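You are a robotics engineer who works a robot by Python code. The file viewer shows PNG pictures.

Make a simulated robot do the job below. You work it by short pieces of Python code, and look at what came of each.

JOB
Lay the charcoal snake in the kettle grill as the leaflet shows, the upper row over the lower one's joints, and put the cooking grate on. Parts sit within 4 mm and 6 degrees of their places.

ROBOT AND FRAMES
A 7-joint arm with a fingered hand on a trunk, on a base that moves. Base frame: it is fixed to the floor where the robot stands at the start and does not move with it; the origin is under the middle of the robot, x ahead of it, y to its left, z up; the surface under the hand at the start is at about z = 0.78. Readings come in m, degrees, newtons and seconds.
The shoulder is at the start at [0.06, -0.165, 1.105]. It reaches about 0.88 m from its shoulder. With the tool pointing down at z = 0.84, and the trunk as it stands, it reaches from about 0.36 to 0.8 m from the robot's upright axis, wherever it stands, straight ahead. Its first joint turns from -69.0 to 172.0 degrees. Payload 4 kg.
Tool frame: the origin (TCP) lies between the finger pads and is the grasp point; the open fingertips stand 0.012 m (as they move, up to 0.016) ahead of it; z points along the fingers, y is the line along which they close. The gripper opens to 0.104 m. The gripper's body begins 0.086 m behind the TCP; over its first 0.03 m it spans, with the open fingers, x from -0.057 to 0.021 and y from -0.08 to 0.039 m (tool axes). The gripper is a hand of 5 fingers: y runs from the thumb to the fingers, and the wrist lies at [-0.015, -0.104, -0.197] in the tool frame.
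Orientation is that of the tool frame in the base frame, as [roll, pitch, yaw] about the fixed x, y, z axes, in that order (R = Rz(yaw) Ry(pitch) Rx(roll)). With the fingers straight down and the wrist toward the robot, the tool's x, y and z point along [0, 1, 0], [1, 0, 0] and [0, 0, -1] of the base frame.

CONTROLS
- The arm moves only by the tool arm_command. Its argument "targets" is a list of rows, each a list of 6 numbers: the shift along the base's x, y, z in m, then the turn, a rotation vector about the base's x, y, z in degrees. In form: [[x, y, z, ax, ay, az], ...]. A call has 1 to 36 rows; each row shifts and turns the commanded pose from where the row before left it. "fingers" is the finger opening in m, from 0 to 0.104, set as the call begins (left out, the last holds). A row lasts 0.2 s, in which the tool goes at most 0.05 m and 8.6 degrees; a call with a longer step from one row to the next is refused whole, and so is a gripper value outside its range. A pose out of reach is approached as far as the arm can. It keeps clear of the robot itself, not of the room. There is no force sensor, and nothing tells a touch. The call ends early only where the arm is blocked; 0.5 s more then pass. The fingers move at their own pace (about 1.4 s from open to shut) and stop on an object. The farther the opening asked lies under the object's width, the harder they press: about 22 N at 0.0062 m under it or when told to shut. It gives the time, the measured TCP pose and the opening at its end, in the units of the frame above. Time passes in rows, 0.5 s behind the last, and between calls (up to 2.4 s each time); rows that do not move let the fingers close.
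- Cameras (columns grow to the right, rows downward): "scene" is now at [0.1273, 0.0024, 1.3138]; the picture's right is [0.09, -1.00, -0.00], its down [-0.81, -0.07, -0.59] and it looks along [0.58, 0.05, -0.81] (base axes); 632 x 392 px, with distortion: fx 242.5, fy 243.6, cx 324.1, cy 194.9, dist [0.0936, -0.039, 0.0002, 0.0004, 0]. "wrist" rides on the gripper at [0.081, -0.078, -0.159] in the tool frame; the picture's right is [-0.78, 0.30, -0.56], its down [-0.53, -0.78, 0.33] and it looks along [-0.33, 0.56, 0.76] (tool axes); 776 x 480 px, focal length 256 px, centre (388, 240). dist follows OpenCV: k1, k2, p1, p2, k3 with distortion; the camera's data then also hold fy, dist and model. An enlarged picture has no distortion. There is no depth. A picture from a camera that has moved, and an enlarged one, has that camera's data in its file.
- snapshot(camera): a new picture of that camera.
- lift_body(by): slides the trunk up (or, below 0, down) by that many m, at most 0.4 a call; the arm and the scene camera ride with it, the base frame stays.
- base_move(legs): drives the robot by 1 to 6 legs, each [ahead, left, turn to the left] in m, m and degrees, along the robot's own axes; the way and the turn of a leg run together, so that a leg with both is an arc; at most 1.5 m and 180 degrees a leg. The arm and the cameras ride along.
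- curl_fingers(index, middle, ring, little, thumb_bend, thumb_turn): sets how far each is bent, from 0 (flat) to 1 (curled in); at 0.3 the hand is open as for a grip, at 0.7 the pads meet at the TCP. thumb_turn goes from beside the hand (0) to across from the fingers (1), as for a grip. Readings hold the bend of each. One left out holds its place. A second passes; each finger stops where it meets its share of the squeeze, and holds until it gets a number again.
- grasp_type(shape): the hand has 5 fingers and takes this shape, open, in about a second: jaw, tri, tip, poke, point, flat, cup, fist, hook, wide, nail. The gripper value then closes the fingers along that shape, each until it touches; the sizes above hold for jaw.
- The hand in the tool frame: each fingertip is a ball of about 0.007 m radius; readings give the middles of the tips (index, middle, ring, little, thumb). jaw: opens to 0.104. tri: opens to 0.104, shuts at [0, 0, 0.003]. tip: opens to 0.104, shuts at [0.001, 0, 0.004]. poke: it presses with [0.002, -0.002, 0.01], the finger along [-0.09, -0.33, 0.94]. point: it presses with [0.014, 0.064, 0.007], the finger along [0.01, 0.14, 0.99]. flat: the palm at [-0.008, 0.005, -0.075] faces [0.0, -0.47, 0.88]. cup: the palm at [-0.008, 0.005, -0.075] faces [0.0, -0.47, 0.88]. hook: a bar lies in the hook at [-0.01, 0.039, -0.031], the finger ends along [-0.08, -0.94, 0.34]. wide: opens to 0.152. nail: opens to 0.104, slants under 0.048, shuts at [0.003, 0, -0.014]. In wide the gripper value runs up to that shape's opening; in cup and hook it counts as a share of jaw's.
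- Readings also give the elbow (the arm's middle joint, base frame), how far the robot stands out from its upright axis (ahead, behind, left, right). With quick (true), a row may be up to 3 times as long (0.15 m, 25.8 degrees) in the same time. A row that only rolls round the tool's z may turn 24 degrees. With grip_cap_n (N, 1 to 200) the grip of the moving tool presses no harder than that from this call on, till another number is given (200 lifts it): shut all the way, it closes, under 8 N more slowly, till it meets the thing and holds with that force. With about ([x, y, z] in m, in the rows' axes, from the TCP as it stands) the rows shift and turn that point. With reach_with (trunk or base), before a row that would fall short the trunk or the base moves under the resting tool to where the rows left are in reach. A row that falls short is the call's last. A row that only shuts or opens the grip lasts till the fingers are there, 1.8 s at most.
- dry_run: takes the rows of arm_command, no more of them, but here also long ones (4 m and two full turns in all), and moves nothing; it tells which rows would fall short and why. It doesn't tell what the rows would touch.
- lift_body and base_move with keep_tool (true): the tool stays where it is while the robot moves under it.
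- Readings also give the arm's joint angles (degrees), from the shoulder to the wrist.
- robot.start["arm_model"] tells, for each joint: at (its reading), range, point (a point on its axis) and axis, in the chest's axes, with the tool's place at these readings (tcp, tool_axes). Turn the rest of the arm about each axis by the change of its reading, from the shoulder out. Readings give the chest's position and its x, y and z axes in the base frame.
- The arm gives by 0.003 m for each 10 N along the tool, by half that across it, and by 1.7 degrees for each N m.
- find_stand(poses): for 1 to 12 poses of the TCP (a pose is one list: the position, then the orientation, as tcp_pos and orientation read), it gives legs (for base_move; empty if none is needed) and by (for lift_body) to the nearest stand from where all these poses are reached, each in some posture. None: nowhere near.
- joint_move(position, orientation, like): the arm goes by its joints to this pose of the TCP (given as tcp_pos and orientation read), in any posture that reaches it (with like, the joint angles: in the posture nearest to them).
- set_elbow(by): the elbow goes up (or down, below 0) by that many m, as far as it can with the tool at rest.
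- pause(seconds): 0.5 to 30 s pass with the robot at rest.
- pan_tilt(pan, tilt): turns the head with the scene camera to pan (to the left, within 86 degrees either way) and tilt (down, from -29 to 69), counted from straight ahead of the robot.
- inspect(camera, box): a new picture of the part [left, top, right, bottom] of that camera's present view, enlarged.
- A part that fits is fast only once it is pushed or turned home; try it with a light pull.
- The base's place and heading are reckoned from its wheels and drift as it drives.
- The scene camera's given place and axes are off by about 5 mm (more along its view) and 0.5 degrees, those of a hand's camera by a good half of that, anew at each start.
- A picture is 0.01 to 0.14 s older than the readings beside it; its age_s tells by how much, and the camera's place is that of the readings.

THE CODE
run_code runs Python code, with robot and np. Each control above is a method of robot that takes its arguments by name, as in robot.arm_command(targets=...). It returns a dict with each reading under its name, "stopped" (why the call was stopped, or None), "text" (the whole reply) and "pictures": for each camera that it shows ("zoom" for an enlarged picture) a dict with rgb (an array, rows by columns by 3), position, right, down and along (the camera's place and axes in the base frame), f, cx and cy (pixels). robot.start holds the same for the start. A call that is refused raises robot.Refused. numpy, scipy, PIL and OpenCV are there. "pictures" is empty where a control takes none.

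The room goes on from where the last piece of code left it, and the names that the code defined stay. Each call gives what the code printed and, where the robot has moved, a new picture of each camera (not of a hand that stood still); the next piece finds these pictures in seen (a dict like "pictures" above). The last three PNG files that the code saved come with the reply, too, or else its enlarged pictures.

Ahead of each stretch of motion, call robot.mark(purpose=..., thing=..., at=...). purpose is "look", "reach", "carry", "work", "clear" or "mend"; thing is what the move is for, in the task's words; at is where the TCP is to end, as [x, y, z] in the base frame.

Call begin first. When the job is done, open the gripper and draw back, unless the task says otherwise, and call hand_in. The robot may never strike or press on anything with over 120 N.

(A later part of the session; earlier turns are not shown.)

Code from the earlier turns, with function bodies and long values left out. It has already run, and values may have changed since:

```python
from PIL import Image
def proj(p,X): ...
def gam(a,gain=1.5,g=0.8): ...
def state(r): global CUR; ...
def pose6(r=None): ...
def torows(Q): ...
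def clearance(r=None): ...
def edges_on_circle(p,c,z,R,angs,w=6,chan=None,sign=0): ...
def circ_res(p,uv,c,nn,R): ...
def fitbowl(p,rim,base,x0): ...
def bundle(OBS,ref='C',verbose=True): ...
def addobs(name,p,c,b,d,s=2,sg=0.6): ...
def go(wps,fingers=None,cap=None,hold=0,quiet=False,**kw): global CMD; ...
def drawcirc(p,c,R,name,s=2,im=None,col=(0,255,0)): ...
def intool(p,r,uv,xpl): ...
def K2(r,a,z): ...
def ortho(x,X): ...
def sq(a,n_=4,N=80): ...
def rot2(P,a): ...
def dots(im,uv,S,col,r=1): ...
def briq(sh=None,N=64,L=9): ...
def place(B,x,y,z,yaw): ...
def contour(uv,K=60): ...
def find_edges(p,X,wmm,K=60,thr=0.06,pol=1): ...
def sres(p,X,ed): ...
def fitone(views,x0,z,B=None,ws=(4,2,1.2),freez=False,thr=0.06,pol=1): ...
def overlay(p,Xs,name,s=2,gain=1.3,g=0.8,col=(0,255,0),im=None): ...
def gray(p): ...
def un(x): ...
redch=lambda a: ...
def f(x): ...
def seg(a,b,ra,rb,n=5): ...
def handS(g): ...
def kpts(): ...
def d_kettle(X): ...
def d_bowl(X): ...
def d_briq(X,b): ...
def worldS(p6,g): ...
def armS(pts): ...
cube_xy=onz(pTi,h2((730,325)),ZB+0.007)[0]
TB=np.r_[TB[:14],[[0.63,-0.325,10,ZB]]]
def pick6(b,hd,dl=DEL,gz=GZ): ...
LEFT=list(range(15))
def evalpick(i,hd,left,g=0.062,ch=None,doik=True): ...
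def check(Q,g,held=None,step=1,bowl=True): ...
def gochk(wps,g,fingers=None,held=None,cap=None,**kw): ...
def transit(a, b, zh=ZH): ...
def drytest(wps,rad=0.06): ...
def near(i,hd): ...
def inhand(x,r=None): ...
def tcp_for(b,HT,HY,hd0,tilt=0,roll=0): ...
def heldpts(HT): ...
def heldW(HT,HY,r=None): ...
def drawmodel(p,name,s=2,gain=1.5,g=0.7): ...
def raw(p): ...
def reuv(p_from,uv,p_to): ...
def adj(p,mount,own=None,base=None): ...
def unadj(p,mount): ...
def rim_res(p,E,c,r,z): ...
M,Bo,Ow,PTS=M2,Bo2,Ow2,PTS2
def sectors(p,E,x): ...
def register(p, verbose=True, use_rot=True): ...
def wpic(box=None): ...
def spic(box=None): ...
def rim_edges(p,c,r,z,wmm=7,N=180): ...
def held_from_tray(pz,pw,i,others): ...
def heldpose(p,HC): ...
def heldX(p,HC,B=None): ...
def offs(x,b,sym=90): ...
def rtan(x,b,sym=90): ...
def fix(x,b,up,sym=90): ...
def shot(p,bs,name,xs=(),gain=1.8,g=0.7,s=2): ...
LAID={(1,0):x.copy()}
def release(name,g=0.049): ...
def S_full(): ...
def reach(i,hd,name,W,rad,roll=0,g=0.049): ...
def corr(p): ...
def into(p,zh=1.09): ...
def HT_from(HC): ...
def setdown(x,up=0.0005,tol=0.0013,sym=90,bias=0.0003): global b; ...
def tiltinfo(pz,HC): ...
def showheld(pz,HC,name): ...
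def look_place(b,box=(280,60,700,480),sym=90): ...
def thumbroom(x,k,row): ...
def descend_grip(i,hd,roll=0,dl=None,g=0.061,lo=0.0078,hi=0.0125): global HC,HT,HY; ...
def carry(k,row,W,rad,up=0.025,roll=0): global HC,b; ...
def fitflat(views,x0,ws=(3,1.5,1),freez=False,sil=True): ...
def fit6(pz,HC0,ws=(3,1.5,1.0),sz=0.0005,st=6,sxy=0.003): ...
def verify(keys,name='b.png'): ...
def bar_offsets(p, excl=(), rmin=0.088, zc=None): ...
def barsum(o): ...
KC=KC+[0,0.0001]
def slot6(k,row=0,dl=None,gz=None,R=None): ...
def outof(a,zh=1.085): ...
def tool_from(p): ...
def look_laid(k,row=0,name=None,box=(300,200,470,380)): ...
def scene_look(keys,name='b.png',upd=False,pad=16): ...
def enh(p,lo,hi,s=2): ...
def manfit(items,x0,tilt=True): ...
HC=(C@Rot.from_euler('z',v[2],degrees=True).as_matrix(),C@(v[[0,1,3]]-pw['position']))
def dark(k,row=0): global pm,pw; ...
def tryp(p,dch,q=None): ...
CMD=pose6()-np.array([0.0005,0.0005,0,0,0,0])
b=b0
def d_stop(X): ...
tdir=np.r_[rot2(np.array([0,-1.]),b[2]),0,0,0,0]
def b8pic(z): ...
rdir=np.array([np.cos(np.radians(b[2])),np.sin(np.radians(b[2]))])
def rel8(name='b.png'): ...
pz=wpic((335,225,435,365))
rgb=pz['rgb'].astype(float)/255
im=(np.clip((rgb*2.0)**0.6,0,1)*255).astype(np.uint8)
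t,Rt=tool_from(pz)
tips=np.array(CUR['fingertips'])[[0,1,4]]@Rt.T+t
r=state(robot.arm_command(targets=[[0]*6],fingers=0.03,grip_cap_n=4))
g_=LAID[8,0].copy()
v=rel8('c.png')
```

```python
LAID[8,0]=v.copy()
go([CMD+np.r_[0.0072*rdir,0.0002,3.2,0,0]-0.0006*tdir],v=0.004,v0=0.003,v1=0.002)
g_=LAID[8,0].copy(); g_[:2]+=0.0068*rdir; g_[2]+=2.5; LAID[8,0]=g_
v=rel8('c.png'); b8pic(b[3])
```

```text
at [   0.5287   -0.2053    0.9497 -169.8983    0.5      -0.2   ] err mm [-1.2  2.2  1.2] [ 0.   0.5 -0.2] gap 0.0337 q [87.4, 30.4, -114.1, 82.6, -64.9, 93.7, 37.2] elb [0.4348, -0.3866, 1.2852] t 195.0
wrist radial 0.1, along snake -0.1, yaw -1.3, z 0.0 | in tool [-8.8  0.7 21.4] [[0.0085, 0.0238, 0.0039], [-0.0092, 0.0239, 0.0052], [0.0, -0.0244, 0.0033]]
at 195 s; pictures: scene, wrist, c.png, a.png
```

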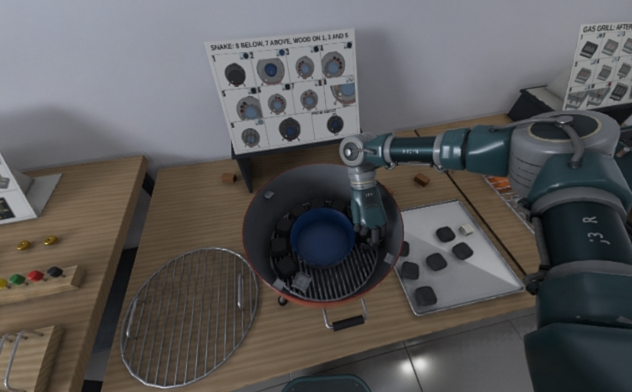

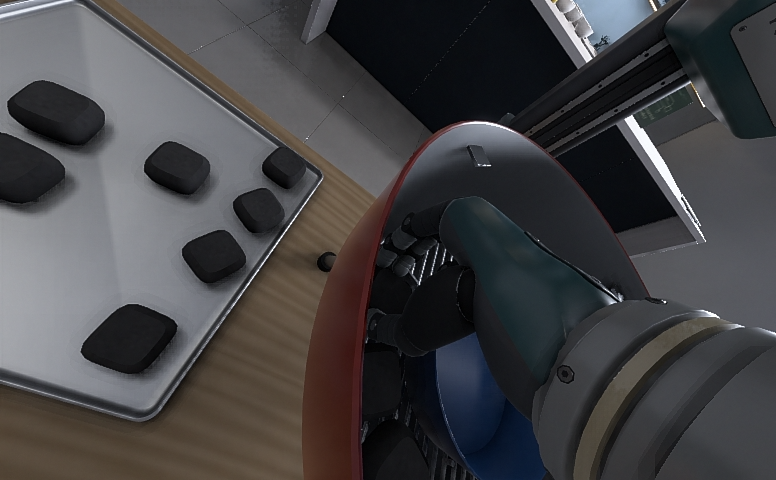

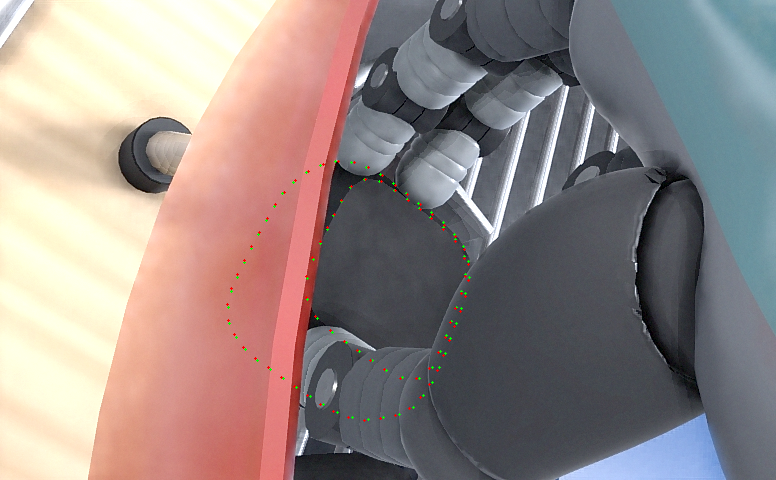

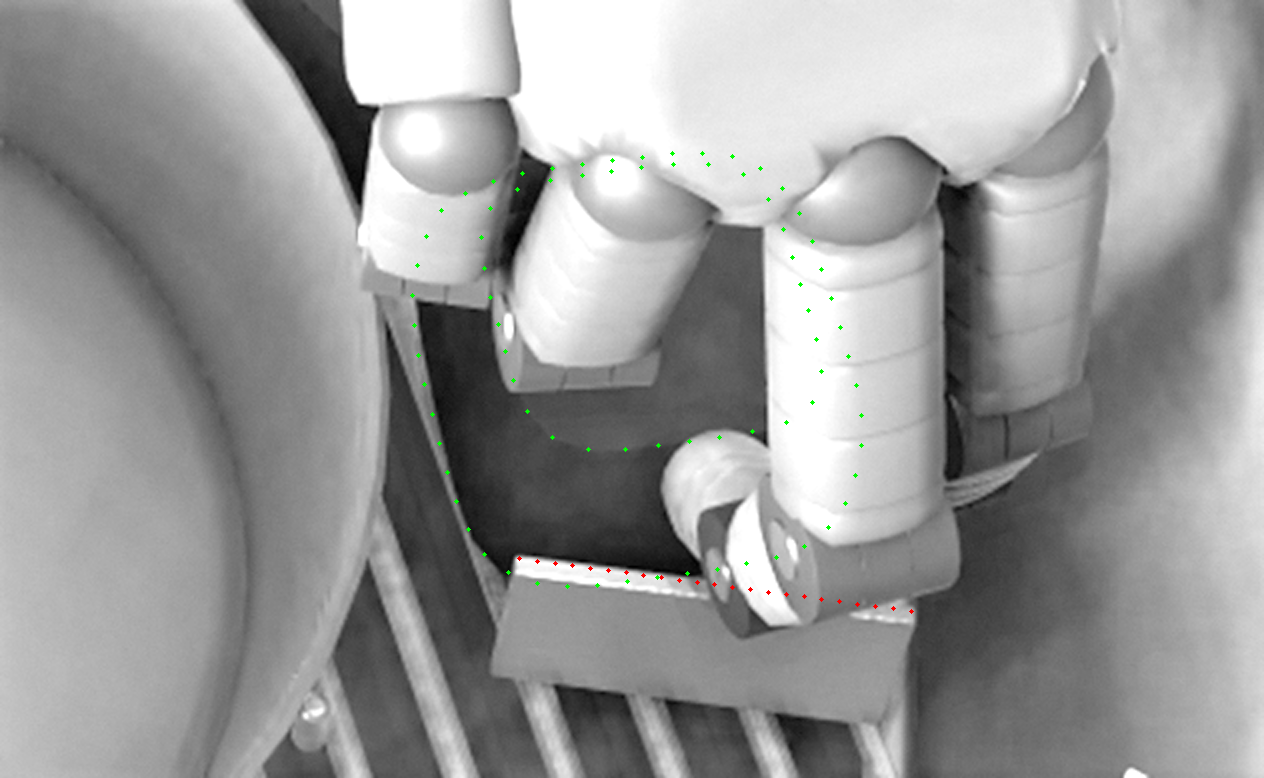

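```python
LAID[8,0]=v.copy()
robot.mark(purpose='clear',thing='briquette 8 of the lower row',at=list(map(float,CMD[:3]+[0,0,0.012])))
go([CMD+np.r_[-0.0015*rdir,0.012,0,0,0]],fingers=0.046,v=0.008,v0=0.004,v1=0.008)
v=rel8('c.png')
DEL=0.002; GZ=0.008
hd_=near(6,-68); p_=pick6(TB[6],hd_,DEL,GZ); X,r_=worldS(p_,0.061); print({j:round((d_briq(X,TB[j])-r_).min()*1e3) for j in LEFT if j!=6},(np.linalg.norm(X-[*cube_xy[:2],0.795],axis=1)-r_-0.021).min())
hd=reach(6,-68,'briquette 1 of the upper row',lambda a,p:[np.r_[a[:2]+0.1*(KC-a[:2]),1.085,a[3],0,0],[0.55,-0.36,1.085,-125,0,0],np.r_[p[:2],1.0,p[3]-5,0,0]],[0.04,0.08,0.08])
verify([(k,0) for k in range(1,9)])
```

```text
at [   0.5277   -0.2047    0.9585 -169.9       0.4       0.    ] err mm [-2.1  1.3 -2. ] [0.  0.4 0. ] gap 0.0411 q [88.4, 30.8, -113.7, 83.8, -64.5, 94.4, 38.1] elb [0.4357, -0.3895, 1.2898] t 195.8
wrist radial 1.2, along snake -0.1, yaw -1.9, z 0.0 | in tool [-7.6  0.6 31.4] [[0.0091, 0.0279, 0.0039], [-0.01, 0.0287, 0.0041], [-0.0004, -0.0294, 0.0029]]
{4: 34, 7: 115, 8: 24, 9: 105, 13: 123, 14: 151} 0.025221474514633368
rows 20 ik 0 hand 21 arm 81 held 1000 bowl 29 | every row is in reach | q [  76.   68. -121.   95. -143.   63.  -54.]
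at [  0.5288  -0.5138   0.8458 -67.8998   0.1     -0.1   ] err mm [-1.   0.9  0.3] [-0.1  0.1 -0.1] gap 0.0457 q [86.5, 68.0, -130.3, 99.4, -141.2, 64.4, -52.7] elb [0.2734, -0.5361, 1.264] t 200.7
(1, 0) radial 0.2, along snake 0.3, yaw 0.6, z 0.0
(2, 0) radial 0.7, along snake -1.0, yaw 1.7, z 0.0
(3, 0) radial -0.1, along snake -1.0, yaw 3.8, z 0.0
(4, 0) radial -0.6, along snake -1.7, yaw 1.5, z 0.0
(5, 0) radial 0.8, along snake -0.2, yaw 1.0, z 0.0
(6, 0) radial -1.6, along snake 0.6, yaw 0.0, z 0.0
(7, 0) radial -1.1, along snake -0.2, yaw 0.1, z 0.0
(8, 0) radial 1.4, along snake -0.1, yaw -2.4, z 0.0
at 201 s; pictures: scene, wrist, c.png, b.png
```

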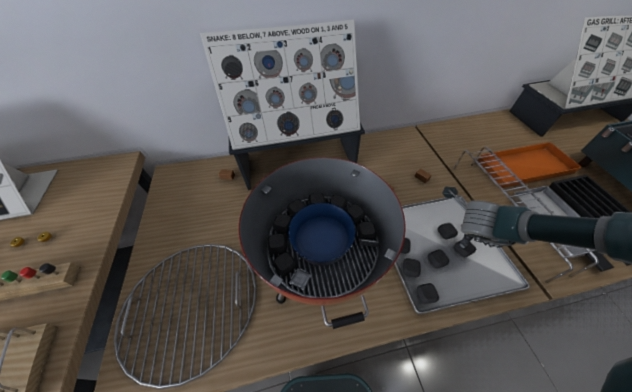

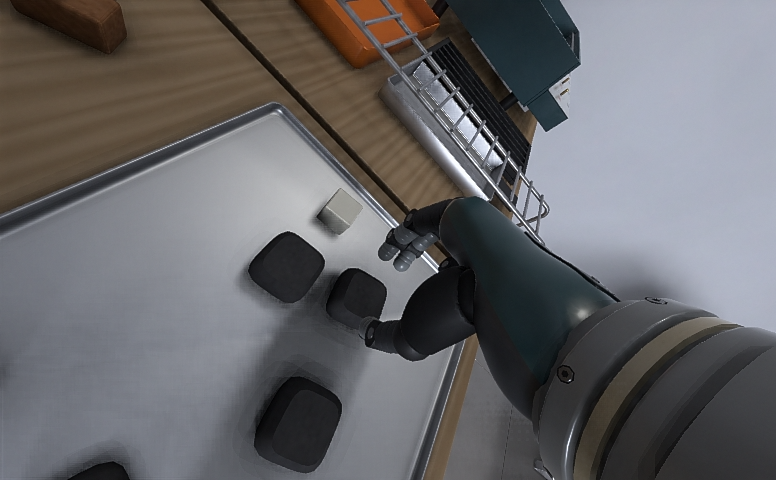

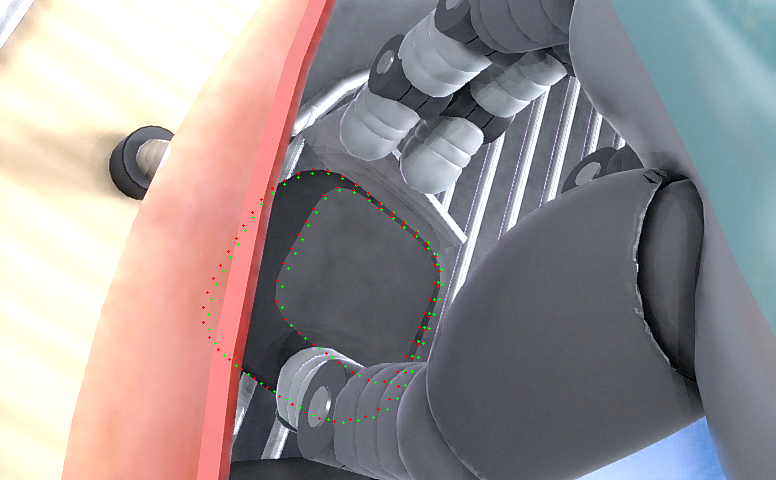

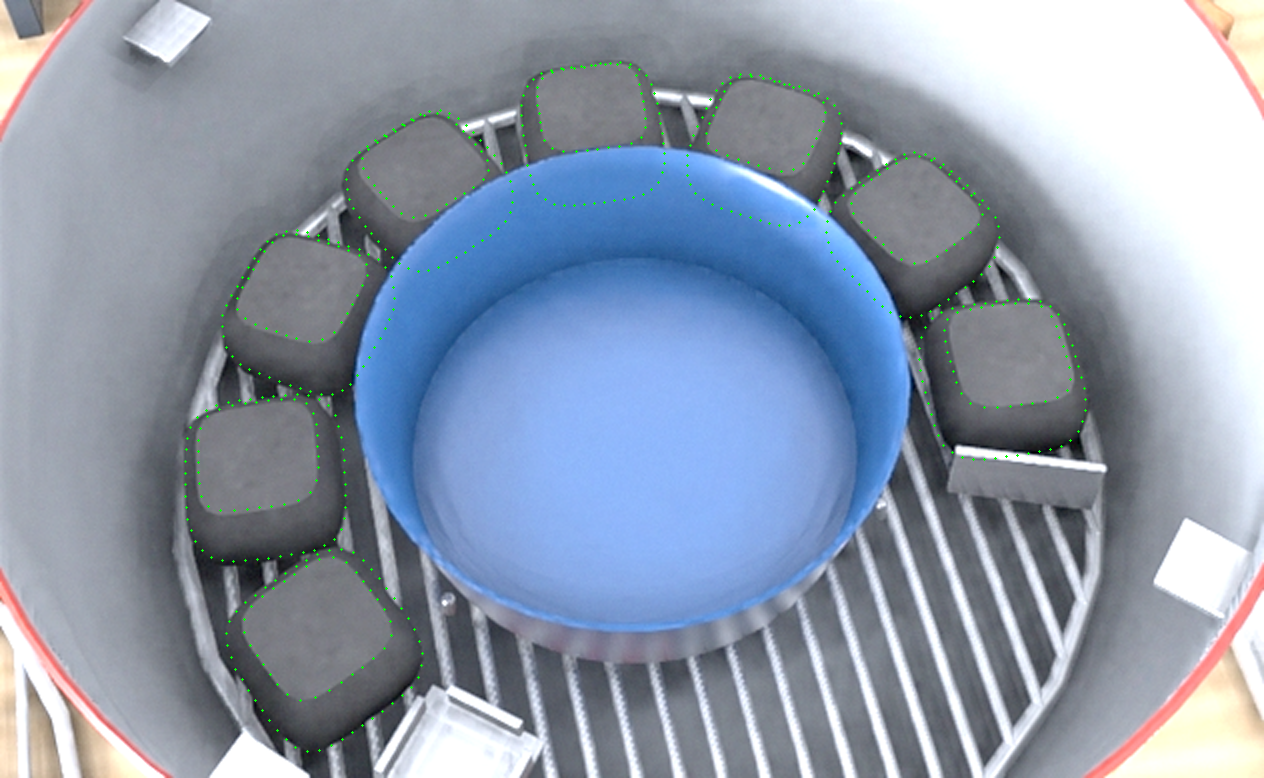

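```python
Wb_cube=wpic((290,170,400,255)); Wb_all=wpic((60,60,480,480))
descend_grip(6,hd,g=0.061,lo=-0.002,hi=0.006)
x=carry(1,1,lambda a,p:[np.r_[a[:2],1.08,a[3],0,0],[0.58,-0.25,1.10,-35,0,0]]+into(p,1.10),[0.14,0.10,0.06,0.03],up=0.02)
```

```text
dz [-1.6 -0.7] fit 54 57 [-1.4 -0.7  0.6 -1.2]
at [  0.5289  -0.5148   0.8036 -67.8998   0.1     -0.1   ] err mm [-0.3  0.7 -0.4] [-0.1  0.1 -0.1] gap 0.0625 q [77.3, 63.6, -127.3, 92.6, -144.0, 60.4, -48.5] elb [0.292, -0.525, 1.2439] t 202.0
  dz [-1.3] fit 46 49 [-1.4  0.  -0.1 -1.3]
 before closing: outward 1.0 ahead 0.6 below 7.6
gap 0.0419 [[0.0088, 0.0264, 0.0042], [-0.0085, 0.0268, 0.004], [0.0002, -0.0309, 0.0033]]
fit6 shift [-0.3  1.   0.3] turn [ 0.2 -0.1 -0.1] n 60 79
top leans: ahead 0.1 deg, outward -0.2 deg in hand [-0.9 -0.4  7.3]
in hand [-0.9 -0.4  7.3] 0.1
rows 23 ik 0 hand 36 arm 104 held 34 bowl 27 | every row is in reach | q [  88.   18. -110.  124. -142.   76.  -81.]
at [ 0.4788  0.0291  0.9839 19.599   0.3     0.2   ] err mm [-0.7  1.4 -1.4] [-0.1  0.3  0.2] gap 0.0421 q [89.9, 16.8, -112.9, 124.4, -142.5, 75.0, -78.4] elb [0.4635, -0.3127, 1.2881] t 208.3
0.0421 [0.0783, -0.0638, 1.297]
fit6 shift [ 0.3  0.5 -0.1] turn [1.7 0.5 0.4] n 55 79
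top leans: ahead -0.2 deg, outward -2.3 deg in hand [-0.5 -0.   7.4]
held - place: radial 0.3, along snake -0.4, yaw 0.3, z 18.4 | reg [-0.1  0.1  0.3]
kettle 31.6 bowl 23.3
at 208 s; pictures: scene, wrist, c.png, a.png
```

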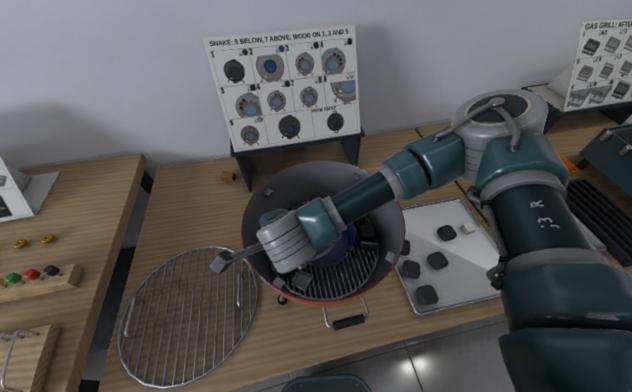

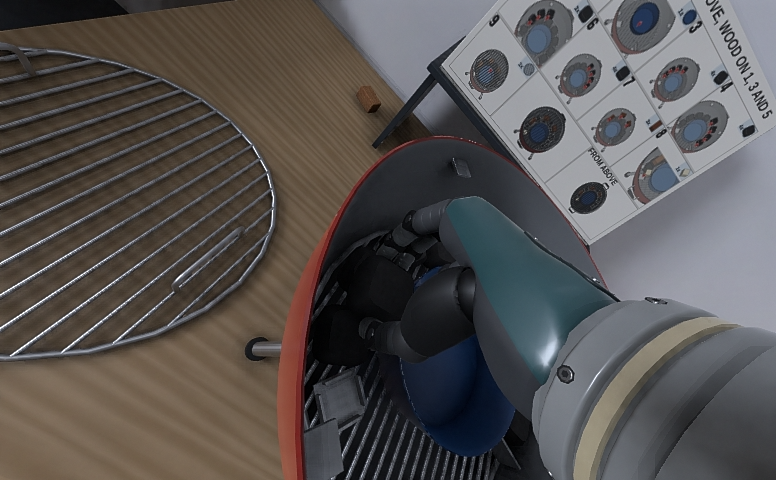

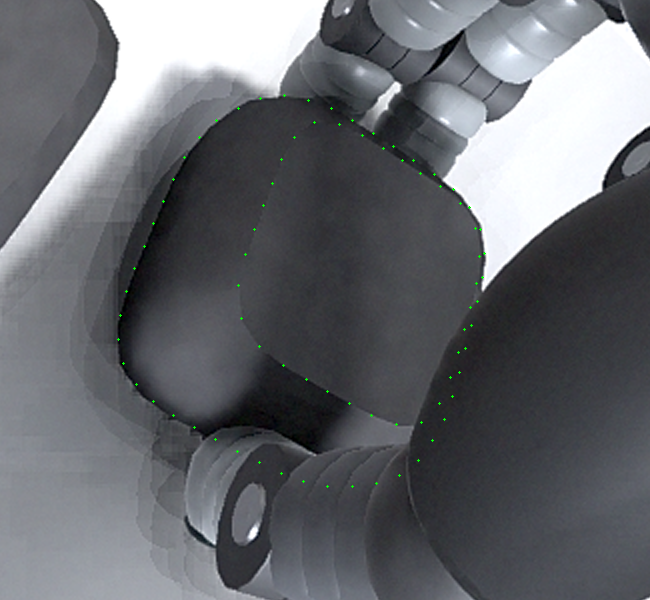

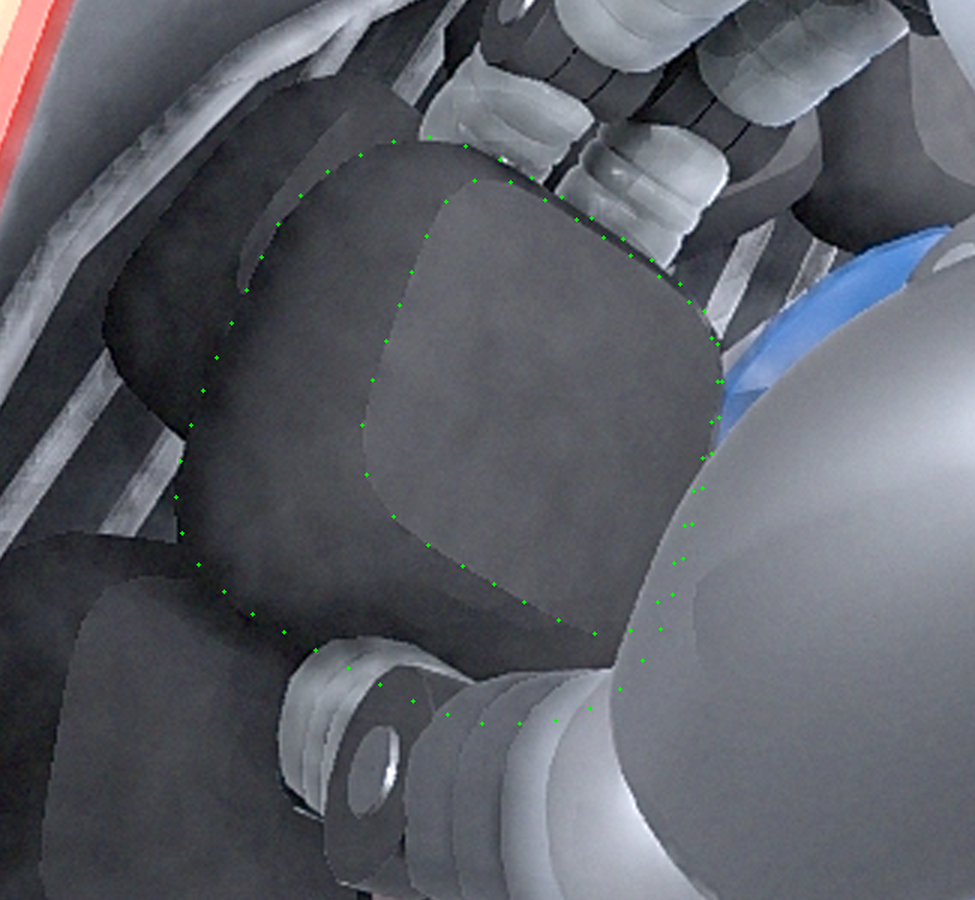

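```python
q_,own_u1=register(wpic((280,60,700,480)),verbose=False)
Wu1_all=adj(wpic(),M['w'],own_u1); Wu1_grate=adj(wpic((0,30,300,370)),M['w'],own_u1); Wu1_h=adj(wpic((150,210,270,310)),M['w'],own_u1); Wu1_wood=adj(wpic((330,70,410,130)),M['w'],own_u1); Wu1_seat=adj(wpic((290,345,400,445)),M['w'],own_u1)
def setdown2(x,up=0.001,tol=0.0013,sym=90,bias=-0.0006,rb=0.0,lead=0.0):
    global b
    td=np.r_[rot2(np.array([0,-1.]),b[2]),0,0,0,0]; rd=np.r_[rot2(np.array([1.,0]),b[2]),0,0,0,0]; off=bias*td+rb*rd
    t=fix(x,b,up,sym)+off; m=t+lead*td; m[2]=t[2]+0.5*(CMD[2]-t[2])
    go([m,t],rad=0.004,v=0.01,v0=0.008,v1=0.004); q_,own,x=look_place(b,sym=sym)
    d=offs(x,b,sym); e=d[:2]-off[:2]
    if np.hypot(*e)>tol or d[3]>0.0022:
        k=0.6 if np.hypot(*e)>tol else 0.0
        go([CMD+[-k*e[0],-k*e[1],min(0.0006-d[3],0.0005)*0.9,-d[2],0,0]],v=0.004,v0=0.004,v1=0.004); q_,own,x=look_place(b,sym=sym)
    return x
x=setdown2(x)
pz=wpic((300,200,470,380)); H2=fit6(pz,HC,ws=(3,1.5,1)); tiltinfo(pz,H2); showheld(pz,H2,'a.png')
Image.fromarray(Wu1_grate['rgb']).save('b.png')
```

```text
at [ 0.4774  0.0265  0.9665 19.599   0.3     0.2   ] err mm [-2.  -0.9 -1.4] [0.1 0.3 0.2] gap 0.0421 q [88.0, 16.7, -114.5, 123.5, -145.1, 74.5, -77.8] elb [0.4628, -0.3126, 1.279] t 209.3
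held - place: radial -0.6, along snake -2.1, yaw 0.2, z 2.3 | reg [ 0.2 -0.6 -0.7]
at [ 0.48    0.0295  0.9659 19.099   0.2     0.3   ] err mm [-0.2  1.5 -0.5] [-0.1  0.2  0.3] gap 0.0425 q [87.8, 16.4, -114.4, 123.0, -145.0, 74.6, -77.5] elb [0.4648, -0.3076, 1.2747] t 209.8
held - place: radial -0.1, along snake 0.5, yaw -0.4, z 0.5 | reg [-0.6 -0.1  0.6]
fit6 shift [-0.1 -0.2  0.1] turn [-0.6 -0.8 -0.4] n 63 82
top leans: ahead -0.7 deg, outward -1.5 deg in hand [-0.6 -0.1  7.3]
at 210 s; pictures: scene, wrist, a.png, b.png
```

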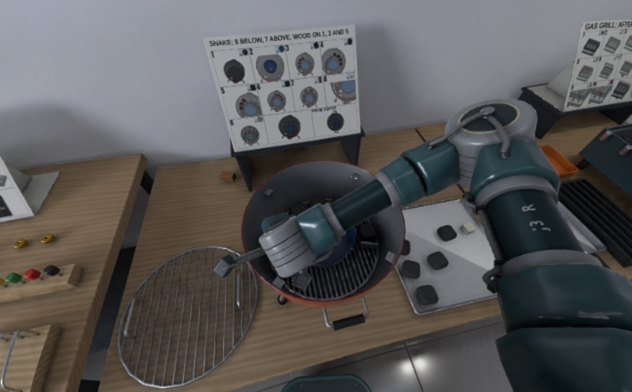

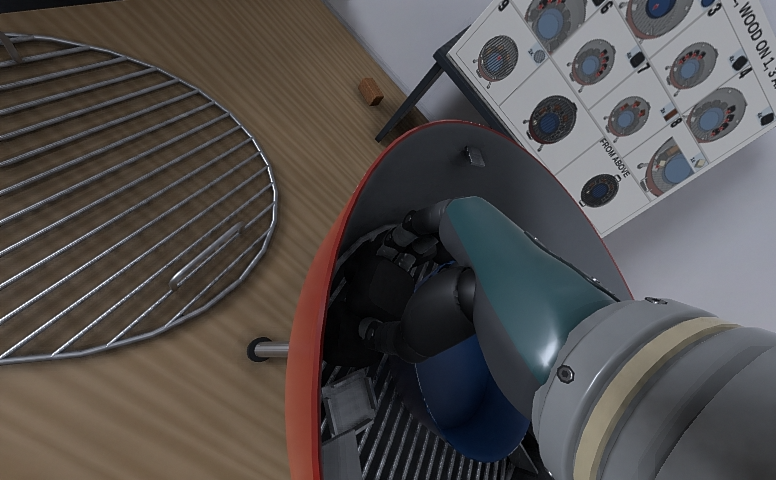

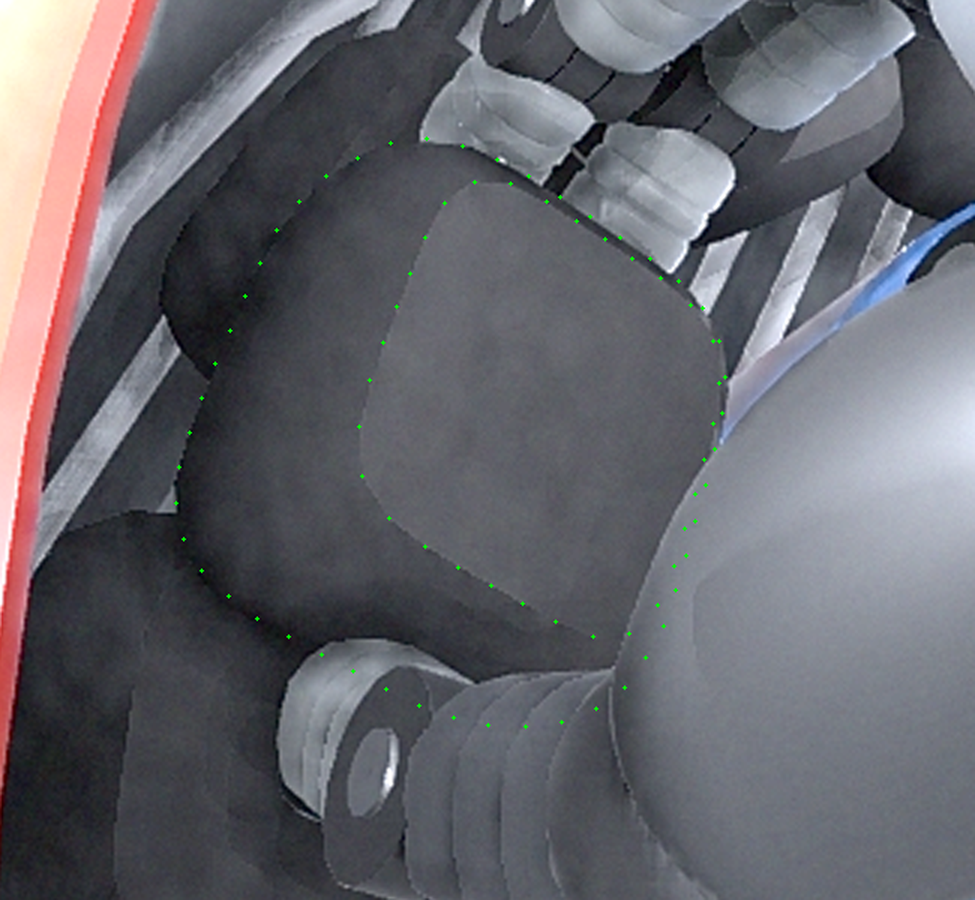

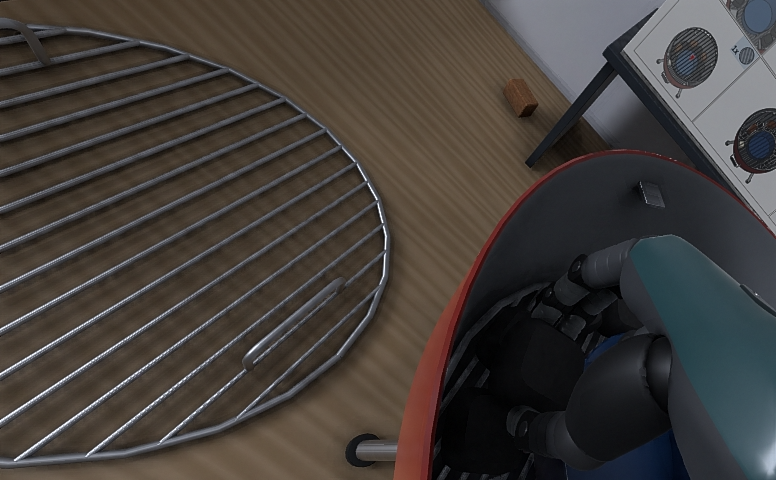

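```python
LAID[1,1]=slot6(1,1)[0].copy()
release('briquette 1 of the upper row',0.053)
v,t,pz=look_laid(1,1,'a.png'); LAID[1,1]=v
DEL=0.009; GZ=0.008
a=CMD.copy()
for i,h in ((8,17),(4,14),(4,-76),(13,7)):
    p_=pick6(TB[i],near(i,h),DEL,GZ)
    print(i,h,drytest(outof(a,1.10)+[[0.60,-0.25,1.10,0.5*(a[3]+h)-10,0,0],np.r_[p_[:2],1.0,p_[3],0,0],p_],rad=[0.006,0.03,0.05,0.1,0.1]))
```

```text
released 0.0526 [[0.0091, 0.0322, 0.0035], [-0.0082, 0.0329, 0.0039], [0.0003, -0.0345, 0.003]]
(1, 1) radial -1.0, along snake -0.4, yaw -0.6, z 0.0 | in tool [-0.8 -0.7  8.9]
8 17 every row is in reach
4 14 would fall short: row 16 (row 16: joint 3, 7 at its end (1 is at the shoulder); short by 0.011 m and 0.0 degrees; another posture of the arm reaches the last pose; with reach_with the robot looks for a place from which the rows are in reach)
4 -76 every row is in reach
13 7 would fall short: row 17, 18, 19, 20, 21 (row 17: joint 3, 5 at its end (1 is at the shoulder); short by 0.017 m and 0.0 degrees; another posture of the arm reaches the last pose; with reach_with the robot looks for a place from which the rows are in reach)
at 211 s; pictures: scene, wrist, a.png
```

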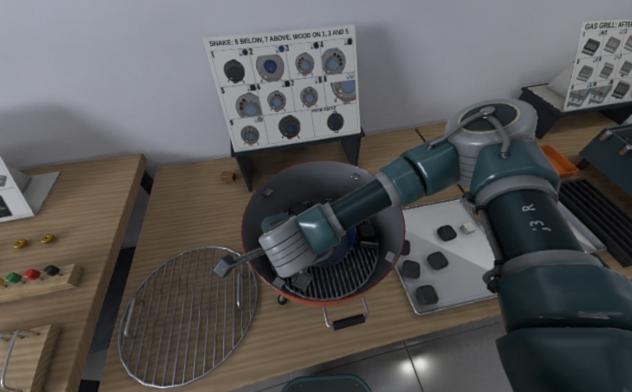

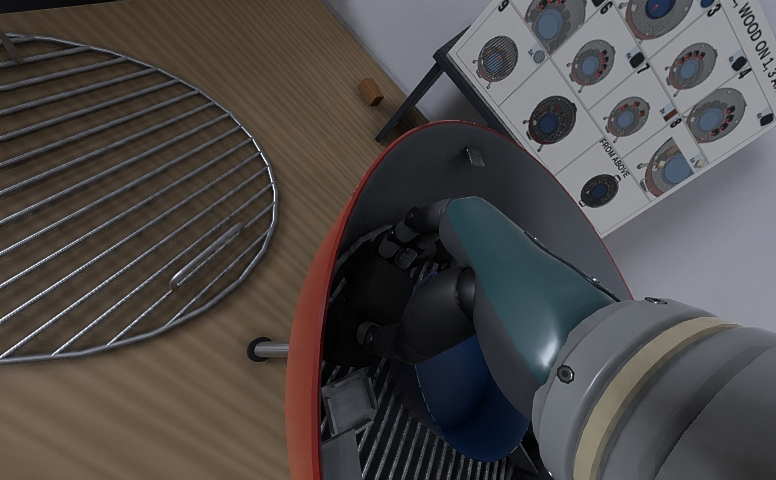

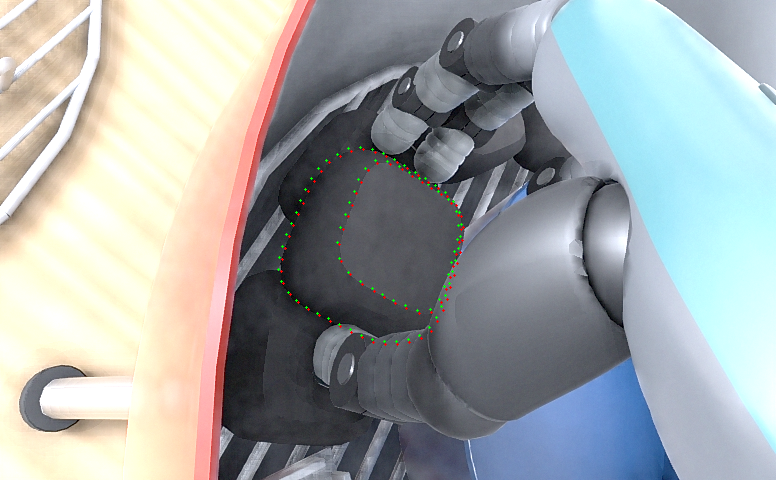

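```python
hd=reach(4,-76,'briquette 2 of the upper row',lambda a,p:outof(a,1.10)+[[0.59,-0.27,1.10,-40,0,0],np.r_[p[:2],1.0,p[3],0,0]],[0.006,0.03,0.05,0.1,0.1])
verify([(1,1)])
```

```text
rows 21 ik 0 hand 33 arm 72 held 1000 bowl 22 | every row is in reach | q [  74.   56. -112.   84. -134.   71.  -55.]
at [  0.5961  -0.4826   0.8458 -76.1      0.4      0.    ] err mm [-0.2  1.6  0.3] [0.2 0.4 0. ] gap 0.0527 q [79.8, 55.4, -120.1, 86.0, -132.0, 70.4, -51.3] elb [0.3347, -0.5009, 1.2485] t 216.2
(1, 1) radial -0.8, along snake -0.5, yaw -0.6, z 0.0
at 216 s; pictures: scene, wrist, b.png
```

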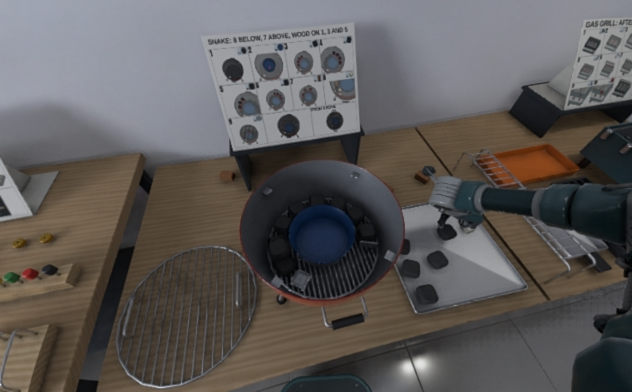

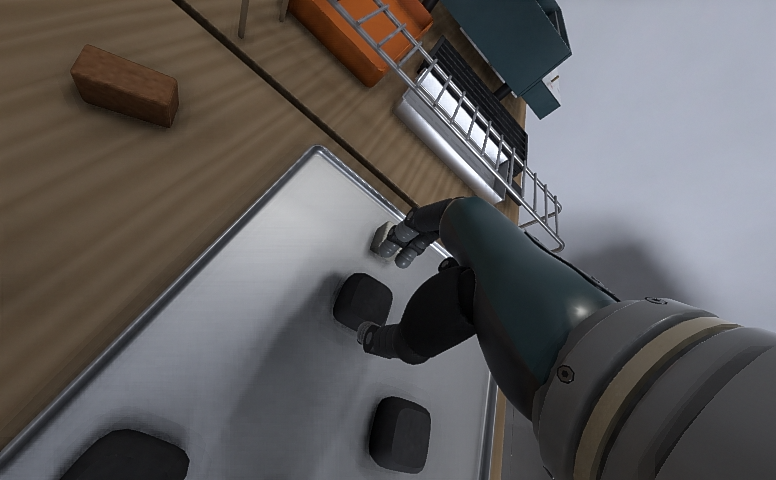

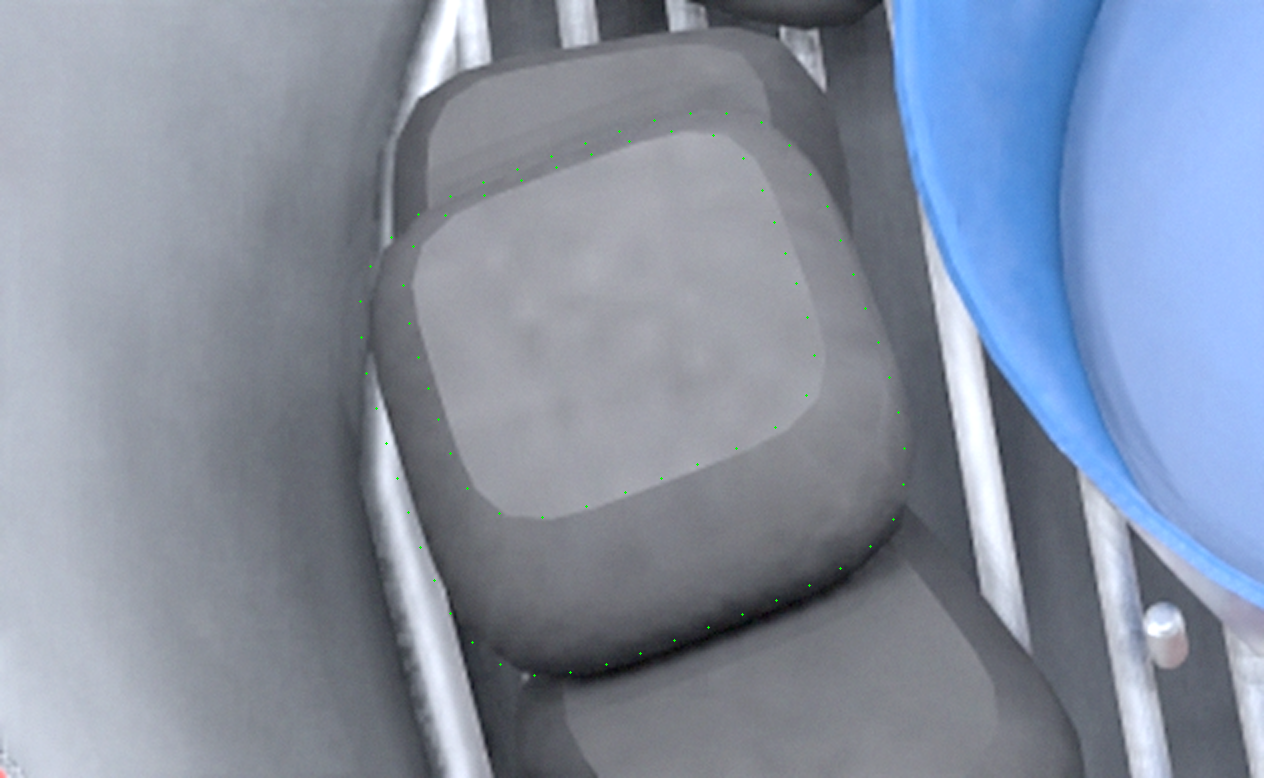

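```python
Wc_wood=wpic((50,25,200,145)); Wc_all=wpic()
descend_grip(4,hd,g=0.061,lo=0.0072,hi=0.012)
x=carry(2,1,lambda a,p:[np.r_[a[:2],1.08,a[3],0,0],[0.60,-0.25,1.10,-50,0,0]]+into(p,1.10),[0.14,0.10,0.06,0.03],up=0.02)
```

```text
dz [-0.5] fit 51 55 [-1.2 -0.3 -0.6 -0.5]
at [  0.5945  -0.4841   0.8041 -76.0993   0.4     -0.1   ] err mm [-1.   0.7 -0.6] [ 0.2  0.4 -0.1] gap 0.0604 q [73.6, 51.3, -120.1, 78.8, -133.3, 65.4, -49.0] elb [0.345, -0.4835, 1.2263] t 217.4
  dz [] fit 41 42 [-0.1  0.1 -0.6 -0.8]
 before closing: outward 7.9 ahead -0.5 below 8.5
gap 0.0438 [[0.0087, 0.0273, 0.0037], [-0.0093, 0.0274, 0.0041], [0.0009, -0.0302, 0.0031]]
fit6 shift [ 0.1 -1.8 -0.2] turn [-0.4 -1.7 -0.1] n 58 80
top leans: ahead -0.8 deg, outward -1.6 deg in hand [-8.2  1.2  8.8]
in hand [-8.2  1.2  8.8] -0.8
rows 22 ik 0 hand 13 arm 73 held 34 bowl 34 | every row is in reach | q [  94.    6. -114.  108. -128.   83.  -59.]
at [ 0.5402  0.0426  0.9861 -9.6     0.1    -0.    ] err mm [ 0.8  2.5 -0.7] [-0.2  0.1 -0. ] gap 0.0427 q [91.1, 6.5, -111.3, 108.2, -130.1, 86.4, -60.7] elb [0.4745, -0.249, 1.2954] t 223.5
0.0427 [0.0784, -0.0638, 1.2968]
fit6 shift [-0.4  0.7  0.1] turn [1.9 0.8 1.1] n 45 70
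top leans: ahead 0.5 deg, outward -3.2 deg in hand [-7.6  0.7  8.7]
held - place: radial 2.6, along snake -0.7, yaw 0.9, z 18.9 | reg [-0.2 -0.6 -0.1]
thumb room 2.1 kettle 14.1 bowl 29.3
neighbour by hand camera: radial -0.6, along snake -1.1, yaw -1.1, z 0.0
at 223 s; pictures: scene, wrist, c.png, a.png, b.png
```

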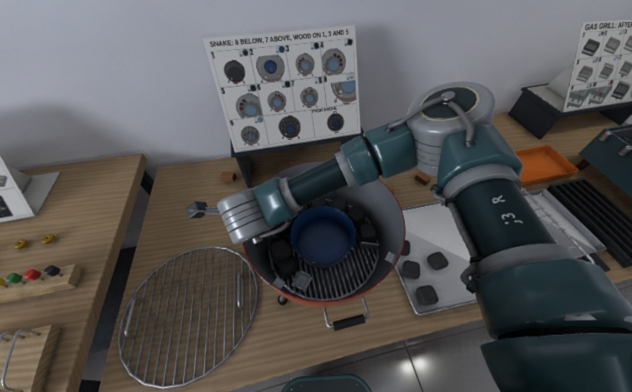

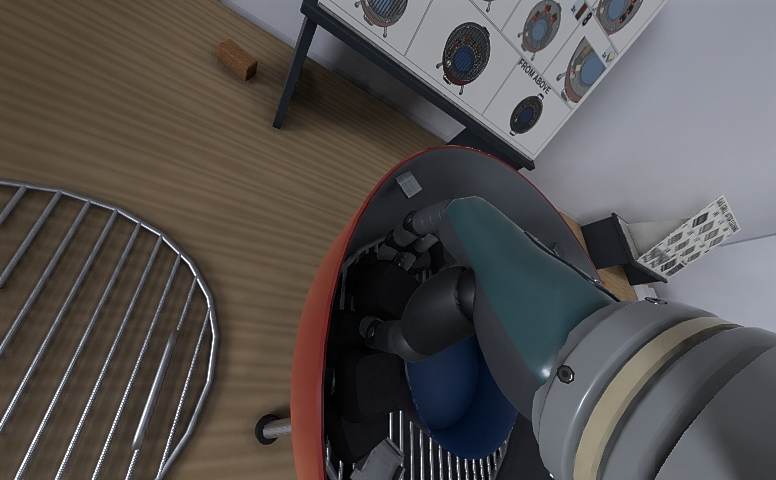

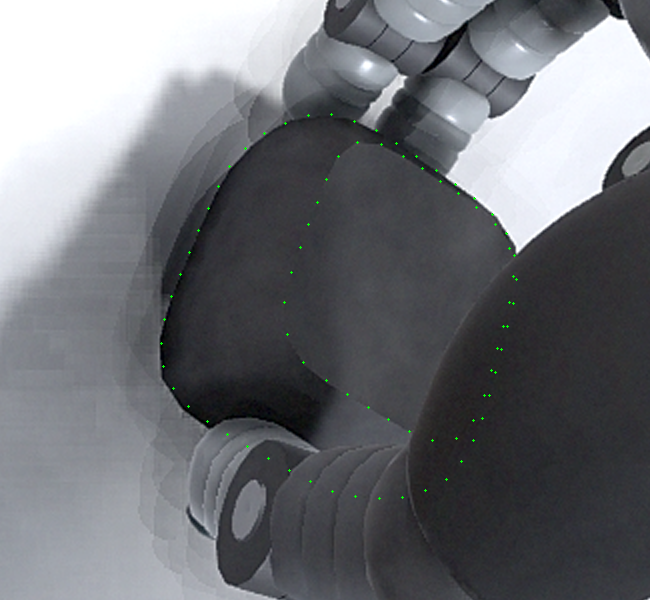

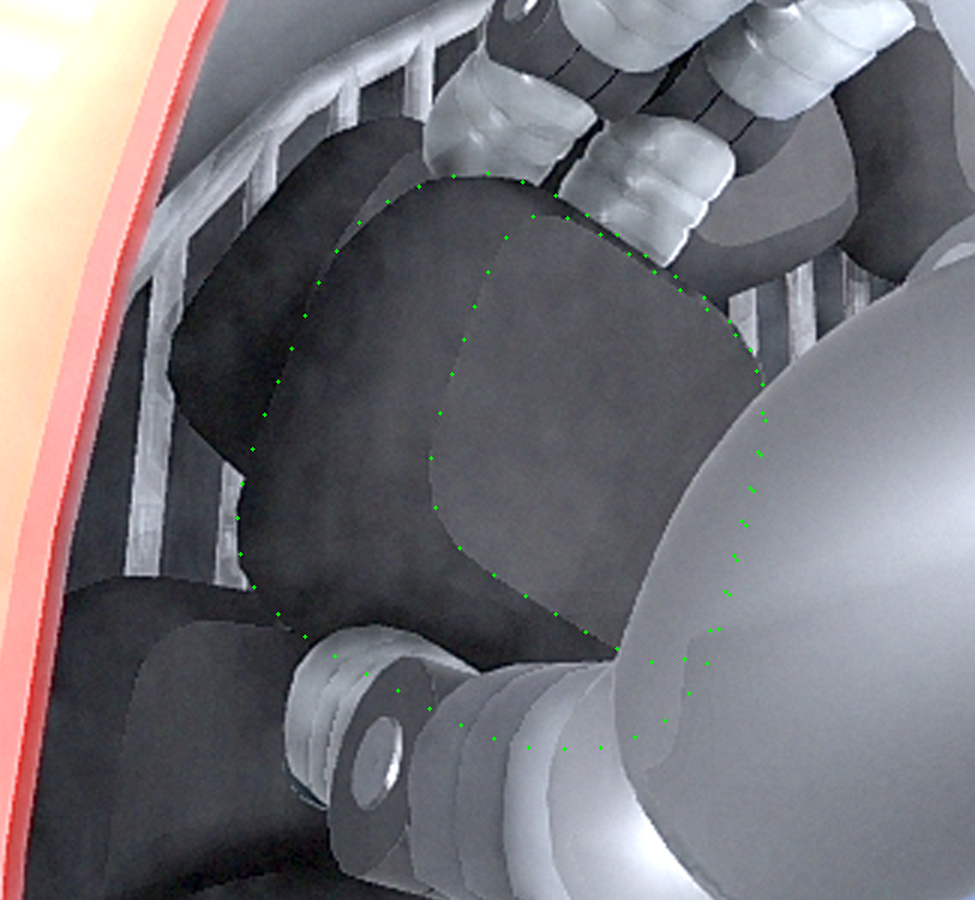

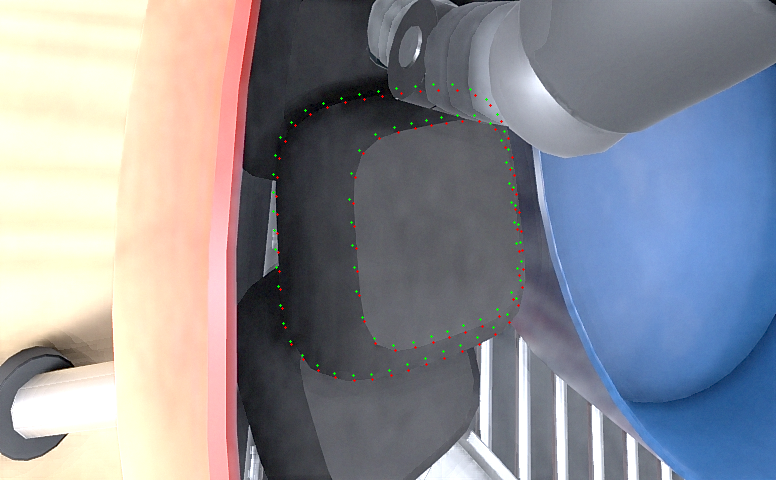

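```python
q_,own_u2=register(wpic((280,60,700,480)),verbose=False)
Wu2_all=adj(wpic(),M['w'],own_u2); Wu2_wood=adj(wpic((195,25,285,95)),M['w'],own_u2); Wu2_h=adj(wpic((100,310,230,470)),M['w'],own_u2)
def setdown2(x,up=0.0005,tol=0.0014,sym=90,bias=-0.0004,rb=0.0006,lead=0.0,gain=0.65):
    global b
    td=np.r_[rot2(np.array([0,-1.]),b[2]),0,0,0,0]; rd=np.r_[rot2(np.array([1.,0]),b[2]),0,0,0,0]; off=bias*td+rb*rd
    t=fix(x,b,up,sym)+off; t[:2]=CMD[:2]+gain*(t[:2]-CMD[:2]); m=t+lead*td; m[2]=t[2]+0.5*(CMD[2]-t[2])
    go([m,t],rad=0.004,v=0.01,v0=0.008,v1=0.004); q_,own,x=look_place(b,sym=sym)
    d=offs(x,b,sym); e=d[:2]-off[:2]
    if np.hypot(*e)>tol or d[3]>0.0022:
        k=0.55 if np.hypot(*e)>tol else 0.0
        go([CMD+[-k*e[0],-k*e[1],min(0.0006-d[3],0.0005)*0.9,-d[2],0,0]],v=0.004,v0=0.004,v1=0.004); q_,own,x=look_place(b,sym=sym)
    return x
x=setdown2(x,bias=0.0)
pz=wpic((300,200,470,380)); H2=fit6(pz,HC,ws=(3,1.5,1)); tiltinfo(pz,H2); showheld(pz,H2,'a.png')
v,t,pz=look_laid(1,1,'b.png',box=(290,320,440,450))
```

```text
at [  0.5389   0.0391   0.967  -10.0998   0.1     -0.1   ] err mm [-0.7  0.4 -1.4] [ 0.2  0.1 -0.1] gap 0.0427 q [89.4, 6.3, -112.9, 107.5, -131.9, 85.7, -59.4] elb [0.4731, -0.2531, 1.2864] t 224.3
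held - place: radial -0.5, along snake -1.6, yaw 0.3, z 1.4 | reg [-0.7  0.7  0.4]
at [  0.5396   0.0378   0.9672 -10.9     -0.      -0.    ] err mm [-1.  -1.3 -0.5] [-0.3 -0.  -0. ] gap 0.0427 q [89.2, 6.2, -112.8, 107.0, -131.8, 85.7, -59.3] elb [0.4747, -0.2501, 1.2837] t 225.1
held - place: radial 0.2, along snake -0.7, yaw -0.2, z 0.6 | reg [-0.3  0.4  0.2]
fit6 shift [0.1 0.2 0. ] turn [ 0.3 -0.2  0.6] n 51 73
top leans: ahead 0.6 deg, outward -3.8 deg in hand [-7.4  0.7  8.7]
(1, 1) radial -0.5, along snake -1.7, yaw -1.5, z 0.0 | in tool [-24.4 -57.9  10.4]
at 225 s; pictures: scene, wrist, a.png, b.png
```

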